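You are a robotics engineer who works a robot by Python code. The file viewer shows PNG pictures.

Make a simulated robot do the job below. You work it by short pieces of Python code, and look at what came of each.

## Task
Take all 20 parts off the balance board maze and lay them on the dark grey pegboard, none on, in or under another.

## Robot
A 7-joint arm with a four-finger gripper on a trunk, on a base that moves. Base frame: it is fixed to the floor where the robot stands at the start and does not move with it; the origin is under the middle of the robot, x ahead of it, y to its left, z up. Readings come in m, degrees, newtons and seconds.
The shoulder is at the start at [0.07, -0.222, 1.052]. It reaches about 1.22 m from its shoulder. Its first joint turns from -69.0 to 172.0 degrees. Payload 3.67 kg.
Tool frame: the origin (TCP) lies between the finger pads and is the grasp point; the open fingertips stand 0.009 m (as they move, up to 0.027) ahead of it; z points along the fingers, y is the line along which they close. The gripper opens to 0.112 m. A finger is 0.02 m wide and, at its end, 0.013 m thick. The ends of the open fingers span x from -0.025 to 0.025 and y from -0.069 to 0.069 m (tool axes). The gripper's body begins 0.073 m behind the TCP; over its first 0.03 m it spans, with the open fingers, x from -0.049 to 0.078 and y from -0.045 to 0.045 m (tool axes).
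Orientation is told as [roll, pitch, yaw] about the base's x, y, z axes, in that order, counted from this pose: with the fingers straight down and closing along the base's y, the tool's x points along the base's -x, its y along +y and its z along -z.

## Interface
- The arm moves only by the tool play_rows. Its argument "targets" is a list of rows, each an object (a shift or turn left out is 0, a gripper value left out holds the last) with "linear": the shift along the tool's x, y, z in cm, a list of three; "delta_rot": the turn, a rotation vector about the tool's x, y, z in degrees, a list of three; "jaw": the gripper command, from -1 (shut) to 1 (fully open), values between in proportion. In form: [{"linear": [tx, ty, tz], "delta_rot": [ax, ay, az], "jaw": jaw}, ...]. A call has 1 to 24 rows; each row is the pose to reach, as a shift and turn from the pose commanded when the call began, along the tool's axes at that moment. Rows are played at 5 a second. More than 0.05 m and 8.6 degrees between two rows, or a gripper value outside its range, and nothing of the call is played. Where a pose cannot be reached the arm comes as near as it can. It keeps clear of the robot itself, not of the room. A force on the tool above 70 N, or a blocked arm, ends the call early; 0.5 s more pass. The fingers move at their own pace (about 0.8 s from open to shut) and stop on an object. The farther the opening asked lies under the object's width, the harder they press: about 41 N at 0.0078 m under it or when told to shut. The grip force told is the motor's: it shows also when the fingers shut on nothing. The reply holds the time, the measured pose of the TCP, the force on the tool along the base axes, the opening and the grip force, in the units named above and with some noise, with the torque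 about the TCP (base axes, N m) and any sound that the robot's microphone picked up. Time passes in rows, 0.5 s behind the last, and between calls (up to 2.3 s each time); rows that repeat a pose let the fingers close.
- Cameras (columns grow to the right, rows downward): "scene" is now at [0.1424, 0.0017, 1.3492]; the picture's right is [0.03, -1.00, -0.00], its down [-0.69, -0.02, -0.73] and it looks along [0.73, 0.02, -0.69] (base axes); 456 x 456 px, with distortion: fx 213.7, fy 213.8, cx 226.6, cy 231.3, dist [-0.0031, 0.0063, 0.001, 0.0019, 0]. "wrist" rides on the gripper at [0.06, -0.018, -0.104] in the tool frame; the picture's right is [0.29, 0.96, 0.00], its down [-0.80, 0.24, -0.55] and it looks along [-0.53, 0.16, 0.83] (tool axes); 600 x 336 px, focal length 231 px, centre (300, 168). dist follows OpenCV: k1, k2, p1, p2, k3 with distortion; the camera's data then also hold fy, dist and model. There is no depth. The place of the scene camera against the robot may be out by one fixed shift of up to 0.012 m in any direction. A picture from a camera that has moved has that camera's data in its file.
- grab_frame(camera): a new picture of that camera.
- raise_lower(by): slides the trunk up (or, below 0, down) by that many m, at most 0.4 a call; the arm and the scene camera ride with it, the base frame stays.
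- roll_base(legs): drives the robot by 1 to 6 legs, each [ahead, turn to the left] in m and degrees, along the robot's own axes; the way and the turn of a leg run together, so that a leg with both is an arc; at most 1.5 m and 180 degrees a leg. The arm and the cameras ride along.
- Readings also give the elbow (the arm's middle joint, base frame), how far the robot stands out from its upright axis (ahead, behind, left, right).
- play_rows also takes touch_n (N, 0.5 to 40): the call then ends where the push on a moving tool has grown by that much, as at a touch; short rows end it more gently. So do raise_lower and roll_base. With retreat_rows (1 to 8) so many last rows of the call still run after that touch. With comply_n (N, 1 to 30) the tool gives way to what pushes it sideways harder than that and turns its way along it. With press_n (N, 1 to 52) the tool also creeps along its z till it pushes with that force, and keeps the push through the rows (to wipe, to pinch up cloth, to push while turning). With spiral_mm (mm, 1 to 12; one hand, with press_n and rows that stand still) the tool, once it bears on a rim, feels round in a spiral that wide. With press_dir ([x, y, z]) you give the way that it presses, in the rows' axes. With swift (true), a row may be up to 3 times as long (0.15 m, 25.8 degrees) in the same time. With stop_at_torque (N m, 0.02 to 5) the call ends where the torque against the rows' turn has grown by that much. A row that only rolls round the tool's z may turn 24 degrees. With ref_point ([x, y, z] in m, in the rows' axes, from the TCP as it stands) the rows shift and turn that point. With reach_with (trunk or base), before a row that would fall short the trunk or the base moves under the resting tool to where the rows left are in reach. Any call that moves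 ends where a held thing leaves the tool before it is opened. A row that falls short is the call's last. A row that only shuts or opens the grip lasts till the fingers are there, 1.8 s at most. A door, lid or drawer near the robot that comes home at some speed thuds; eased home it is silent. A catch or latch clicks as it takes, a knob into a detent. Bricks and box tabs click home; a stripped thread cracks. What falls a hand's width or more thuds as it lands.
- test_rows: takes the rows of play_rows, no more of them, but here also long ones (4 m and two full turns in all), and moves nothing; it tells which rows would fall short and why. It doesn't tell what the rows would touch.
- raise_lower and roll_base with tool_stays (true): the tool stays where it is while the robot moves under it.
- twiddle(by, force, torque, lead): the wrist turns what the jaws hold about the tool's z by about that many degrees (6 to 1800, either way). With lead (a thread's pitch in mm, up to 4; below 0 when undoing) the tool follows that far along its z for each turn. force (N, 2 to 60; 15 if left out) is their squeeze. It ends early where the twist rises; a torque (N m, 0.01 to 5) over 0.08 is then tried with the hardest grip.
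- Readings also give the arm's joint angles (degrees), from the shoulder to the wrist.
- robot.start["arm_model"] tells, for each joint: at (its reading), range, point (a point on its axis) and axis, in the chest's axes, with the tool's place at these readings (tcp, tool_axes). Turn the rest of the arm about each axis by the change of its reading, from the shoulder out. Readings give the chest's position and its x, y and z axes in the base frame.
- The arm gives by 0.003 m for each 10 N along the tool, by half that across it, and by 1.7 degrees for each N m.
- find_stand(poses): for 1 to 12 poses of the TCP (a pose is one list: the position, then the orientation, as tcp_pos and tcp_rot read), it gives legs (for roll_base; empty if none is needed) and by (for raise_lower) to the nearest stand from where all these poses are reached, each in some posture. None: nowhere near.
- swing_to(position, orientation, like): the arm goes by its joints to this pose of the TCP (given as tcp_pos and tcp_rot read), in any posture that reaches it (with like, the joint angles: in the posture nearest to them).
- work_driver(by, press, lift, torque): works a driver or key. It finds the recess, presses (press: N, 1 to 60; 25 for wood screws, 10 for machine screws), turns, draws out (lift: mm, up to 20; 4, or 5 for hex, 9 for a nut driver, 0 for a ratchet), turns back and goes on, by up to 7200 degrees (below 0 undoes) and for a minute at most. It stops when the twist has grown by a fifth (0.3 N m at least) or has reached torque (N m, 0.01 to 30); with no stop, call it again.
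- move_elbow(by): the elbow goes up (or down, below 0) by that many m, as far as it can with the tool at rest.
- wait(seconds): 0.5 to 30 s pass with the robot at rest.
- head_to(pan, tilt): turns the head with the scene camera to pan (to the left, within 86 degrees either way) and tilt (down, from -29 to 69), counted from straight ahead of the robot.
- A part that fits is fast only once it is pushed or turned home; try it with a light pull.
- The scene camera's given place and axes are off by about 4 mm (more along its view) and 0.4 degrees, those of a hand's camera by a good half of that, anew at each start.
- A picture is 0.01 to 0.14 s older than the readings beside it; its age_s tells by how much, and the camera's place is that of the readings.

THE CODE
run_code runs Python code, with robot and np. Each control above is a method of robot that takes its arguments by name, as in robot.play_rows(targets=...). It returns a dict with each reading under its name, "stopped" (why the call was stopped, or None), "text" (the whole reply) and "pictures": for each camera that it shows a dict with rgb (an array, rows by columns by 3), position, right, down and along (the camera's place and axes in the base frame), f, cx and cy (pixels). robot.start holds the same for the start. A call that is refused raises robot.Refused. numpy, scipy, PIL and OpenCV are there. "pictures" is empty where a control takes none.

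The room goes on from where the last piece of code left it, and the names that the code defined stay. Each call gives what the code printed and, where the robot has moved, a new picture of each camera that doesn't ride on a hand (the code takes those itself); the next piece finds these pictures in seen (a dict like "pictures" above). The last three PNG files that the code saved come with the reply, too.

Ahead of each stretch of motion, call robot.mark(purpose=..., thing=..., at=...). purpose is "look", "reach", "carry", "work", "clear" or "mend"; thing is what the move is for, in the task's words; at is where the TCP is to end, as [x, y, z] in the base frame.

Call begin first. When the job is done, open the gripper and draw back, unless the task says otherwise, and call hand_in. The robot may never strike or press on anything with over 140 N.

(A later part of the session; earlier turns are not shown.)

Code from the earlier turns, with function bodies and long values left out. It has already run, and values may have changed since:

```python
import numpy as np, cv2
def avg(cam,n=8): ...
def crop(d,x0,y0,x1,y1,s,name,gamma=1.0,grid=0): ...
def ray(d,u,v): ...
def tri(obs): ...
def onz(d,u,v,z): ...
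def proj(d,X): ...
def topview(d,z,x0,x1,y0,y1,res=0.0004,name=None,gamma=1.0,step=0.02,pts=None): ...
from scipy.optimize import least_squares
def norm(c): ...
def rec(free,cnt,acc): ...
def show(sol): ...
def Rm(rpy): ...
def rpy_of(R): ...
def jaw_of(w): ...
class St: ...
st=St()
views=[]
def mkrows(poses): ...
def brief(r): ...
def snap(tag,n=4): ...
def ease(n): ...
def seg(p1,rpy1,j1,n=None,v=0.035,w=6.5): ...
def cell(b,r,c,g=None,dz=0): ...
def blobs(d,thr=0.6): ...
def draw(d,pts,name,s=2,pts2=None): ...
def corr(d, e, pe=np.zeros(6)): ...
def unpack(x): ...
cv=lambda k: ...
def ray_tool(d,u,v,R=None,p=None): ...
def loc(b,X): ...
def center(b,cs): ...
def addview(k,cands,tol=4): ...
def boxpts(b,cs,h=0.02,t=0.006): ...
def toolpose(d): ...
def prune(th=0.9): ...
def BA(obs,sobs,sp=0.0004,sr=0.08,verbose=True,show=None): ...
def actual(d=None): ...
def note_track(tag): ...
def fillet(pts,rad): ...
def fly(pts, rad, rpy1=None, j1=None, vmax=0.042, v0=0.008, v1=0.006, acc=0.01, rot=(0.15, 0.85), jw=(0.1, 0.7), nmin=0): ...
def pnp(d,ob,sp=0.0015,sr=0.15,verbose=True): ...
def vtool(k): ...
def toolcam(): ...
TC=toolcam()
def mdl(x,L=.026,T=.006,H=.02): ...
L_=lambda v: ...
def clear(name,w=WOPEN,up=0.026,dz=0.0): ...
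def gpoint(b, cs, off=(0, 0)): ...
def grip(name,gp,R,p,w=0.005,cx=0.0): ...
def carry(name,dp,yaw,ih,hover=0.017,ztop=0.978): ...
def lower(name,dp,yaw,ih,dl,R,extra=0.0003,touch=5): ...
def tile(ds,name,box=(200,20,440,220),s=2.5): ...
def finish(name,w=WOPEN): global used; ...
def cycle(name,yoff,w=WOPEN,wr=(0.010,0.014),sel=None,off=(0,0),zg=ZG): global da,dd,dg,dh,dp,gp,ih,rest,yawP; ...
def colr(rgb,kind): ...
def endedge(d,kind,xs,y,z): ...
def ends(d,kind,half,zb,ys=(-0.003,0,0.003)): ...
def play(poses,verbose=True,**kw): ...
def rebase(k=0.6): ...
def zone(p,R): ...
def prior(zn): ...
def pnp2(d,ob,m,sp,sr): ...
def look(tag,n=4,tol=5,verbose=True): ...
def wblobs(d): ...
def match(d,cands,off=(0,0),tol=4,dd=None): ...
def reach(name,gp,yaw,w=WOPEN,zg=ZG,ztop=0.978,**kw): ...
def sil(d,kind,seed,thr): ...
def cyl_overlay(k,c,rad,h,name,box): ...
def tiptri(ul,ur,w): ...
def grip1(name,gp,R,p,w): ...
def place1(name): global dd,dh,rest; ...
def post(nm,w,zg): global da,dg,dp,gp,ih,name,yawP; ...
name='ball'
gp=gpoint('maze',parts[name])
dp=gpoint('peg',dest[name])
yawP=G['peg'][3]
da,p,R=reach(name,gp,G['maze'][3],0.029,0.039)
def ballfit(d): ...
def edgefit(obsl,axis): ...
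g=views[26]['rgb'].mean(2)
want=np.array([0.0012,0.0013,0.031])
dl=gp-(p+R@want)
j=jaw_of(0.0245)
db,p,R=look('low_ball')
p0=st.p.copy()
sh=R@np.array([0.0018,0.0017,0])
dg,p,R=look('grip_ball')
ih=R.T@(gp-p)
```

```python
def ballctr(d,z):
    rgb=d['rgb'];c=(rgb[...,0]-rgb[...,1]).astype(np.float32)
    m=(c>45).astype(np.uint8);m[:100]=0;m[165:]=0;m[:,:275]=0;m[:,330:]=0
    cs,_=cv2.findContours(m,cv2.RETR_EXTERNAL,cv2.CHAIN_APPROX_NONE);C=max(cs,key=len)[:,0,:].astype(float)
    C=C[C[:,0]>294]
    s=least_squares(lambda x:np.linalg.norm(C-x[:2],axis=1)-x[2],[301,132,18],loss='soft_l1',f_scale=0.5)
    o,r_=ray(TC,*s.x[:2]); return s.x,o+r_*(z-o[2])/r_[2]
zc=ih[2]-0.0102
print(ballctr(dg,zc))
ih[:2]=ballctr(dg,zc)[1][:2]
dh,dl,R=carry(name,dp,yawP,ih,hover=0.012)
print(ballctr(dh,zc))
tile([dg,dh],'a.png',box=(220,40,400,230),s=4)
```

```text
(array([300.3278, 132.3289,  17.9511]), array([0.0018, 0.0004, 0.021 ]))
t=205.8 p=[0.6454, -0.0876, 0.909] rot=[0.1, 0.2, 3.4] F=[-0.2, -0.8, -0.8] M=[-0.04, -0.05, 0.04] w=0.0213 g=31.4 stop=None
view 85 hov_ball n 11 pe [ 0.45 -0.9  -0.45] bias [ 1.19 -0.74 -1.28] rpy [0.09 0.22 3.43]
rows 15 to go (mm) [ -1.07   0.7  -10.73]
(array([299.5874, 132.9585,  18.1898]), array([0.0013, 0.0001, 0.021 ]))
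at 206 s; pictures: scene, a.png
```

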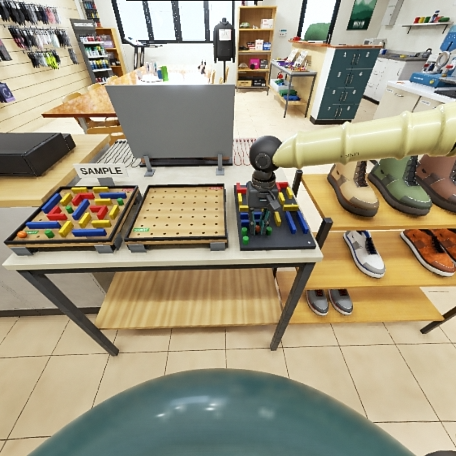

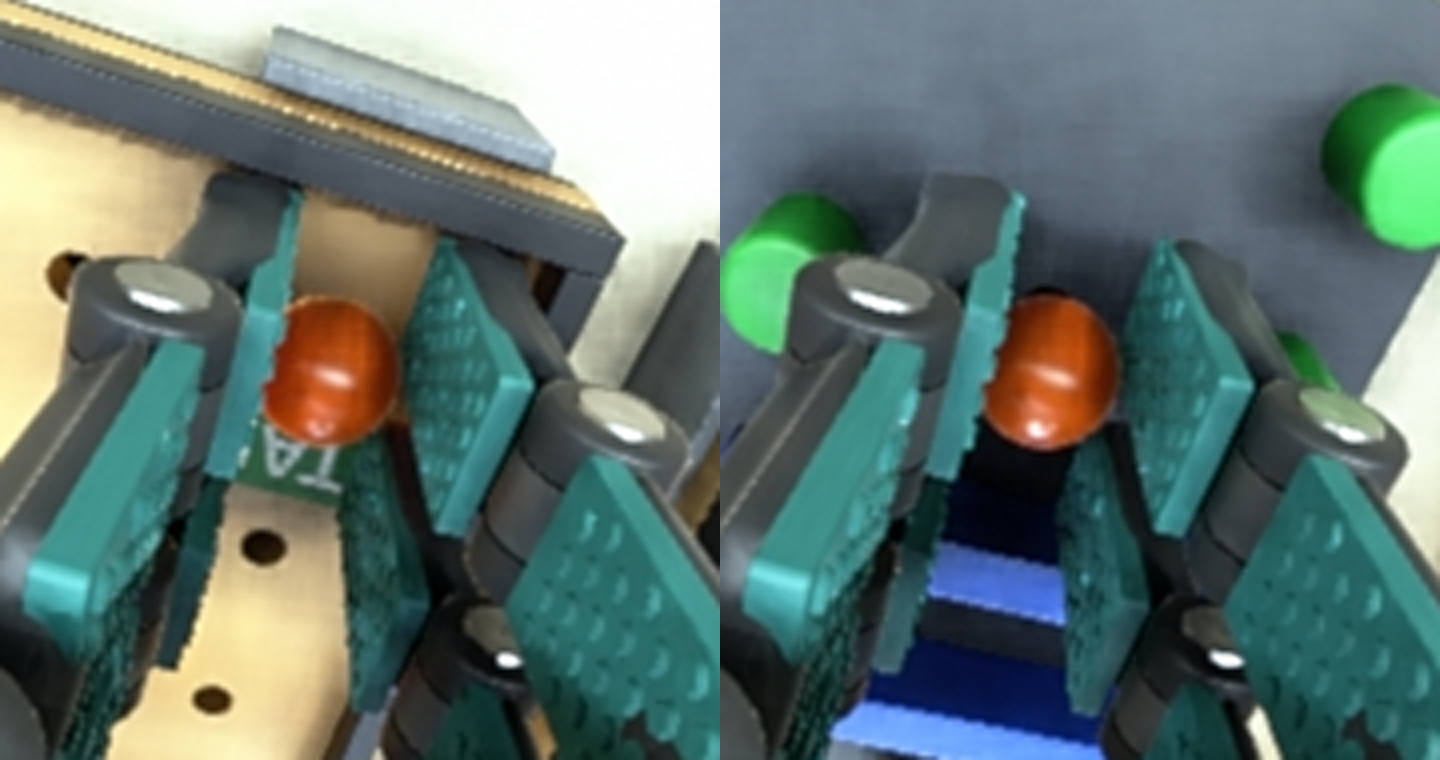

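```python
ih[:2]=[0.0014,0.0002]; dl=dp-(dh['vp']+dh['vR']@ih)
dd,rest,r=lower(name,dp,yawP,ih,dl,dh['vR'],extra=0.0007,touch=4)
print(ballctr(dd,zc))
tile([dh,dd],'a.png',box=(220,40,400,230),s=4)
```

```text
t=206.9 p=[0.6431, -0.085, 0.8975] rot=[0.0, 0.2, 3.4] F=[-0.2, 0.3, -0.3] M=[0.01, -0.01, 0.02] w=0.0213 g=32.2 stop=None
view 86 down_ball n 8 pe [ 0.82 -0.7   0.34] bias [0.94 0.18 0.11] rpy [0.08 0.24 3.44]
left (mm) [ 0.27 -0.92 -0.69]
(array([299.9703, 132.9285,  17.9991]), array([0.0014, 0.0003, 0.021 ]))
at 207 s; pictures: scene, a.png
```

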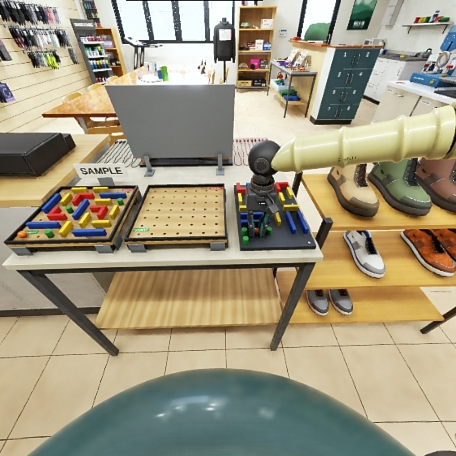

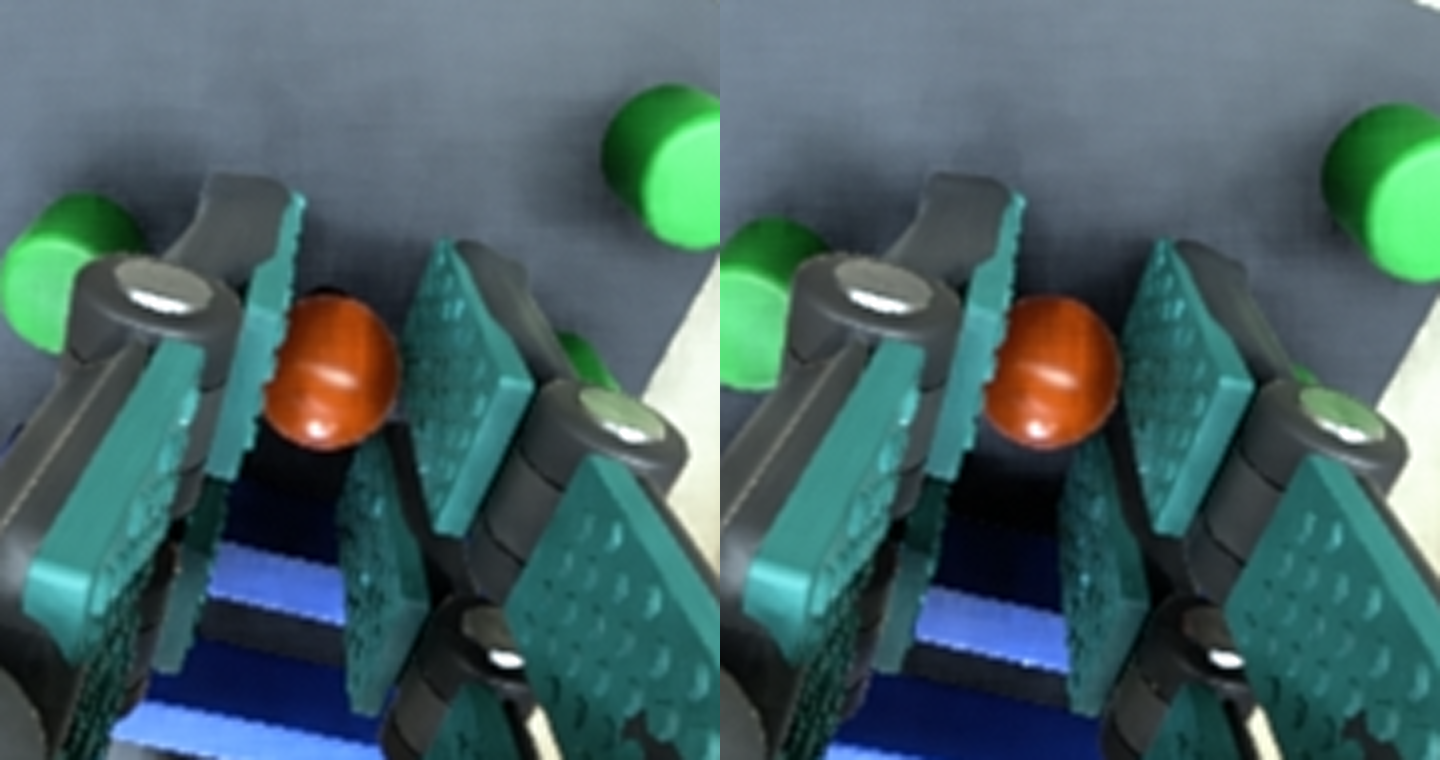

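```python
robot.mark(purpose='clear',thing='orange ball',at=L_(st.p+[0,0,0.04]))
p1=st.p+[0.0002,-0.0007,-0.0009]
r=play([(p1,st.R,st.jaw),(p1,st.R,jaw_of(0.028))])
de,p,R=look('rel_ball'); print('hole in tool',R.T@(dp-p)*1e3,'expected px',proj(cv(len(views)-1),dp+[0,0,0.0102]))
print(ballctr(de,zc))
tile([dd,de],'a.png',box=(220,40,400,230),s=4)
```

```text
t=207.5 p=[0.6438, -0.0856, 0.8977] rot=[0.1, 0.2, 3.4] F=[0.1, -1.0, -0.5] M=[0.02, -0.01, -0.04] w=0.0277 g=0.1 stop=None
view 87 rel_ball n 7 pe [ 0.5  -0.38 -0.74] bias [ 0.96  0.38 -0.33] rpy [0.11 0.2  3.44]
hole in tool [ 1.3985 -0.2385 30.501 ] expected px [[299.2039 133.1086]]
(array([297.1862, 132.965 ,  18.3306]), array([ 0.0009, -0.0013,  0.021 ]))
at 208 s; pictures: scene, a.png
```

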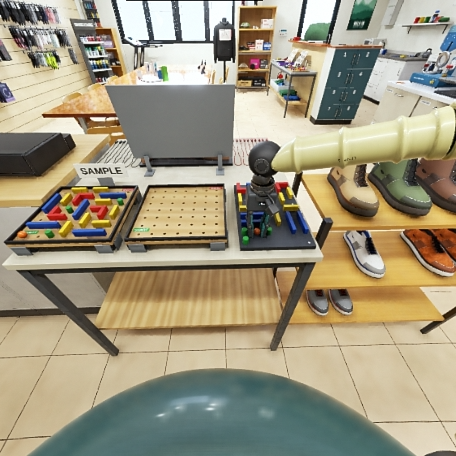

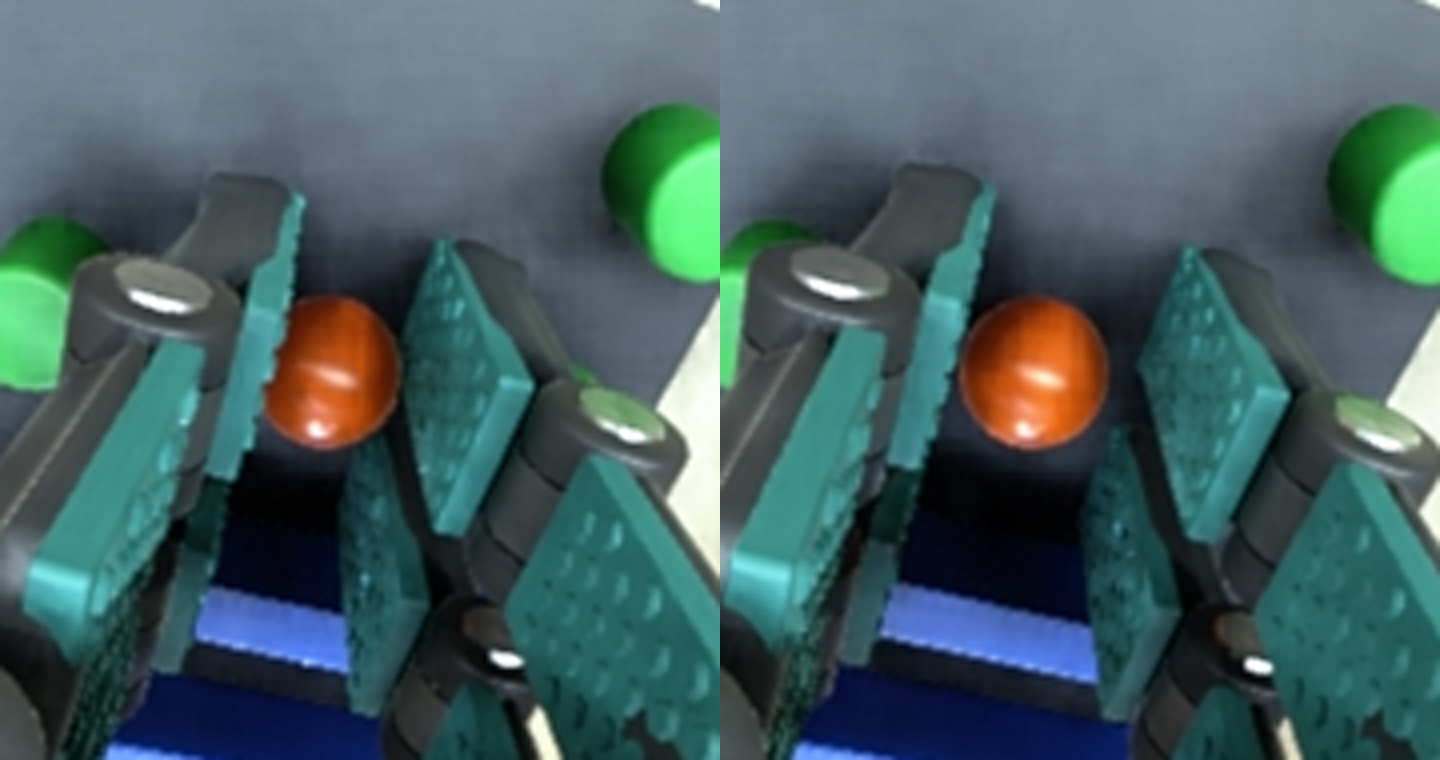

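```python
end=np.array([0.615,-0.125,1.14])
robot.mark(purpose='clear',thing='orange ball',at=L_(end))
rows=fly([st.p+[0,0,0.10],end],[(0.05,0.05)],j1=1.0,v0=0.005,v1=0.008,acc=0.007,jw=(0.45,0.95))
r=play(rows)
df=snap('final',6); SF=avg('scene',10)
crop(df,170,40,450,260,5,'a.png')
crop(SF,0,150,340,270,4,'b.png')
crop(SF,225,170,325,260,11,'c.png',gamma=0.8)
```

```text
t=210.2 p=[0.6148, -0.125, 1.1391] rot=[0.1, -0.2, 3.4] F=[-0.2, 0.3, 0.3] M=[-0.01, 0.0, -0.01] w=0.1120 g=0.1 stop=None
at 210 s; pictures: scene, a.png, b.png, c.png
```

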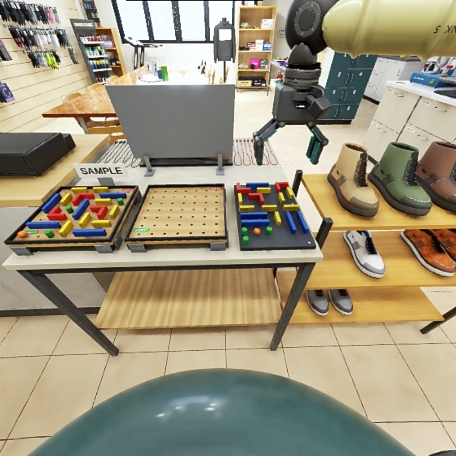

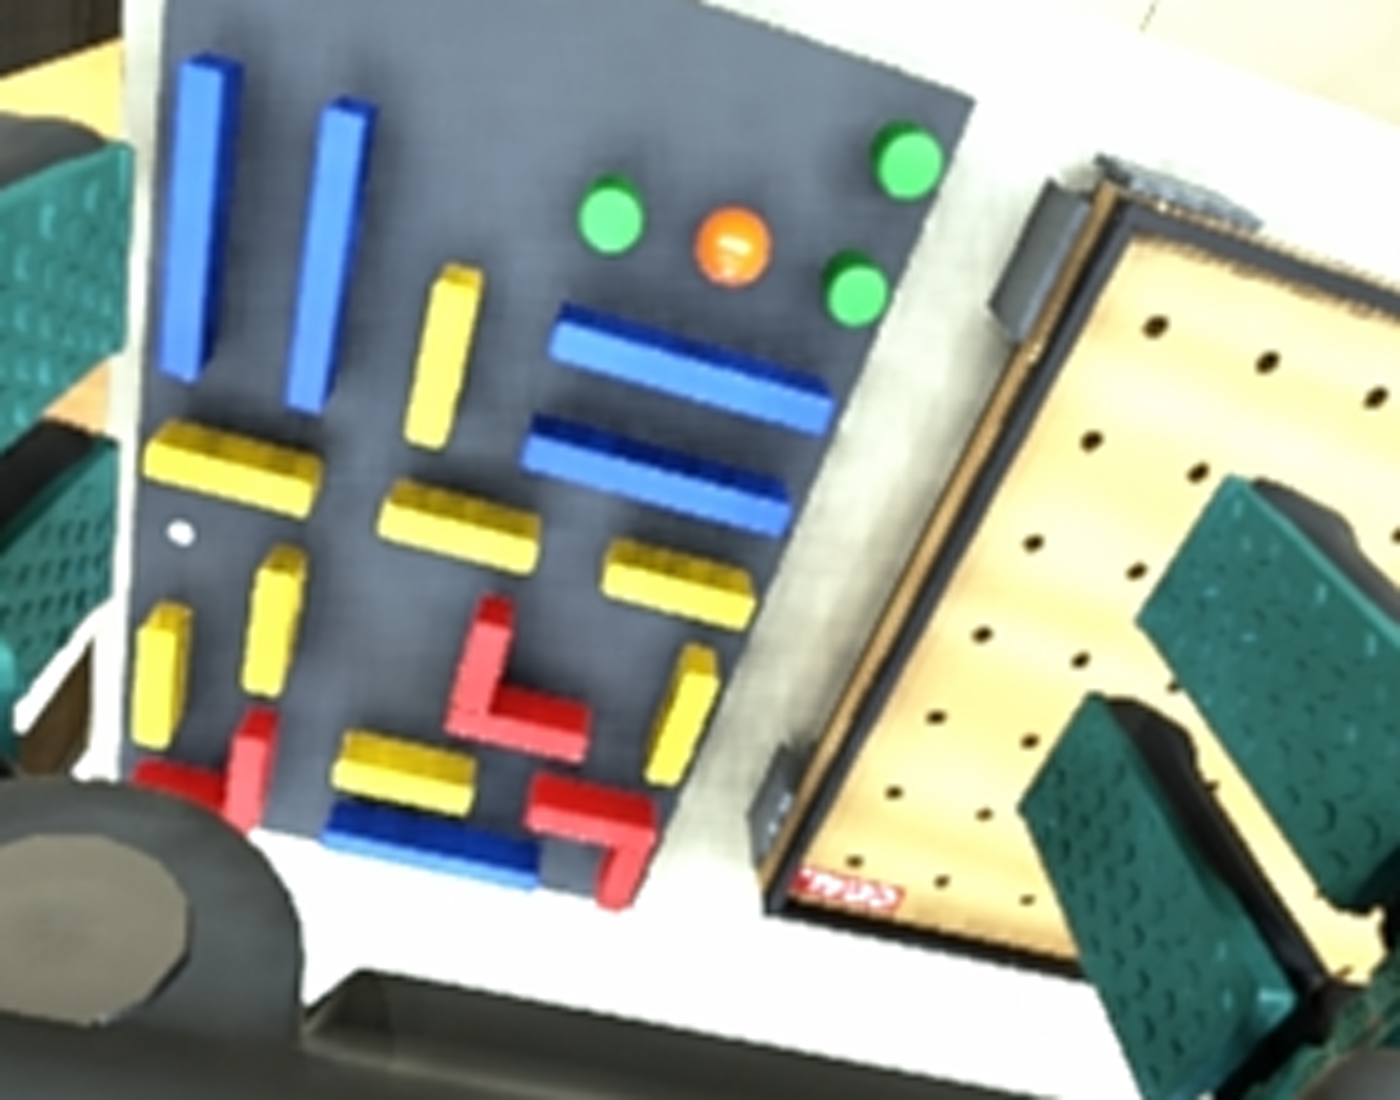

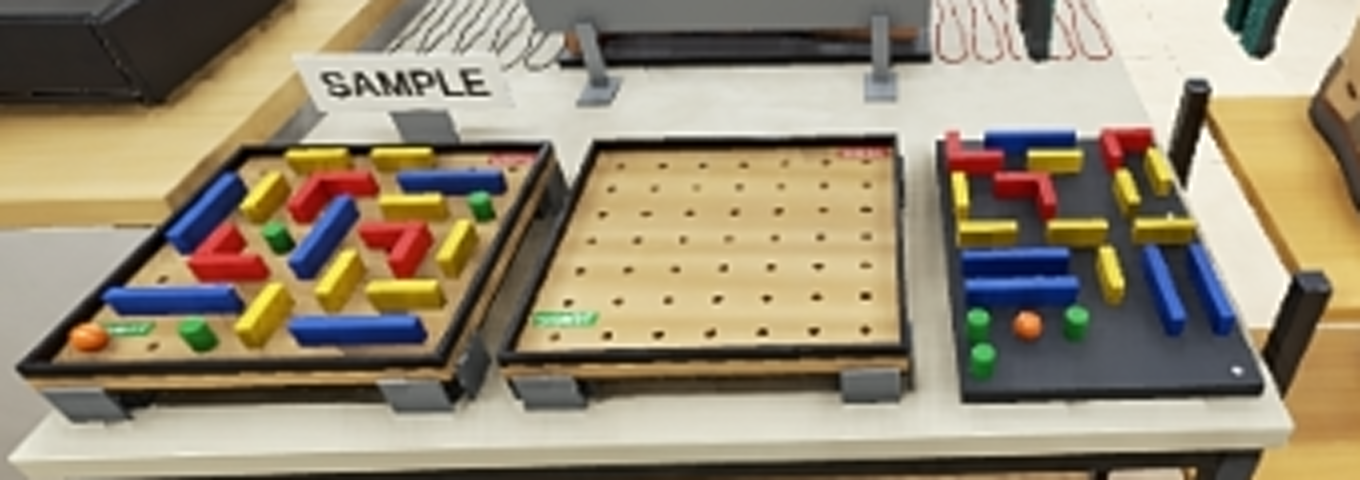

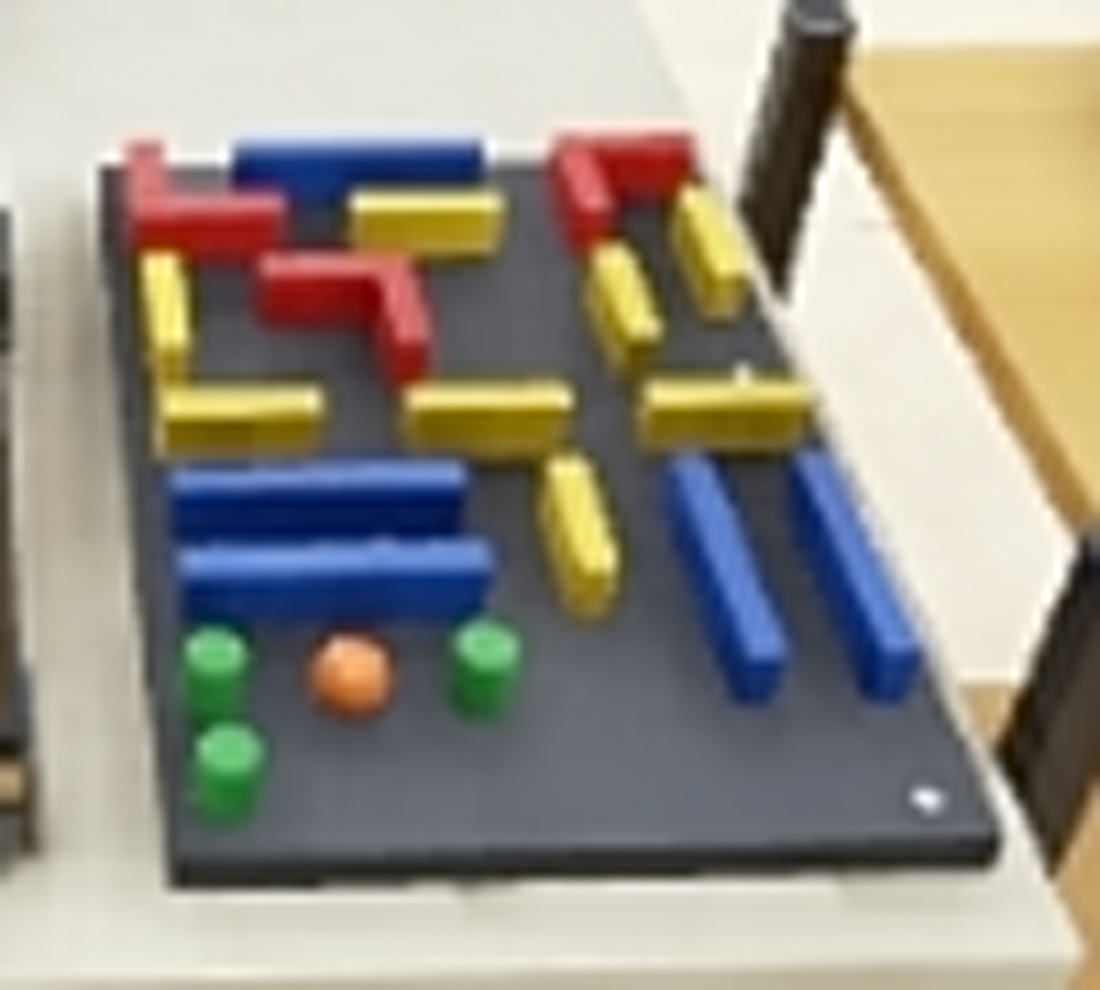

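Request:
hand_in()

```text
Handed in.
```

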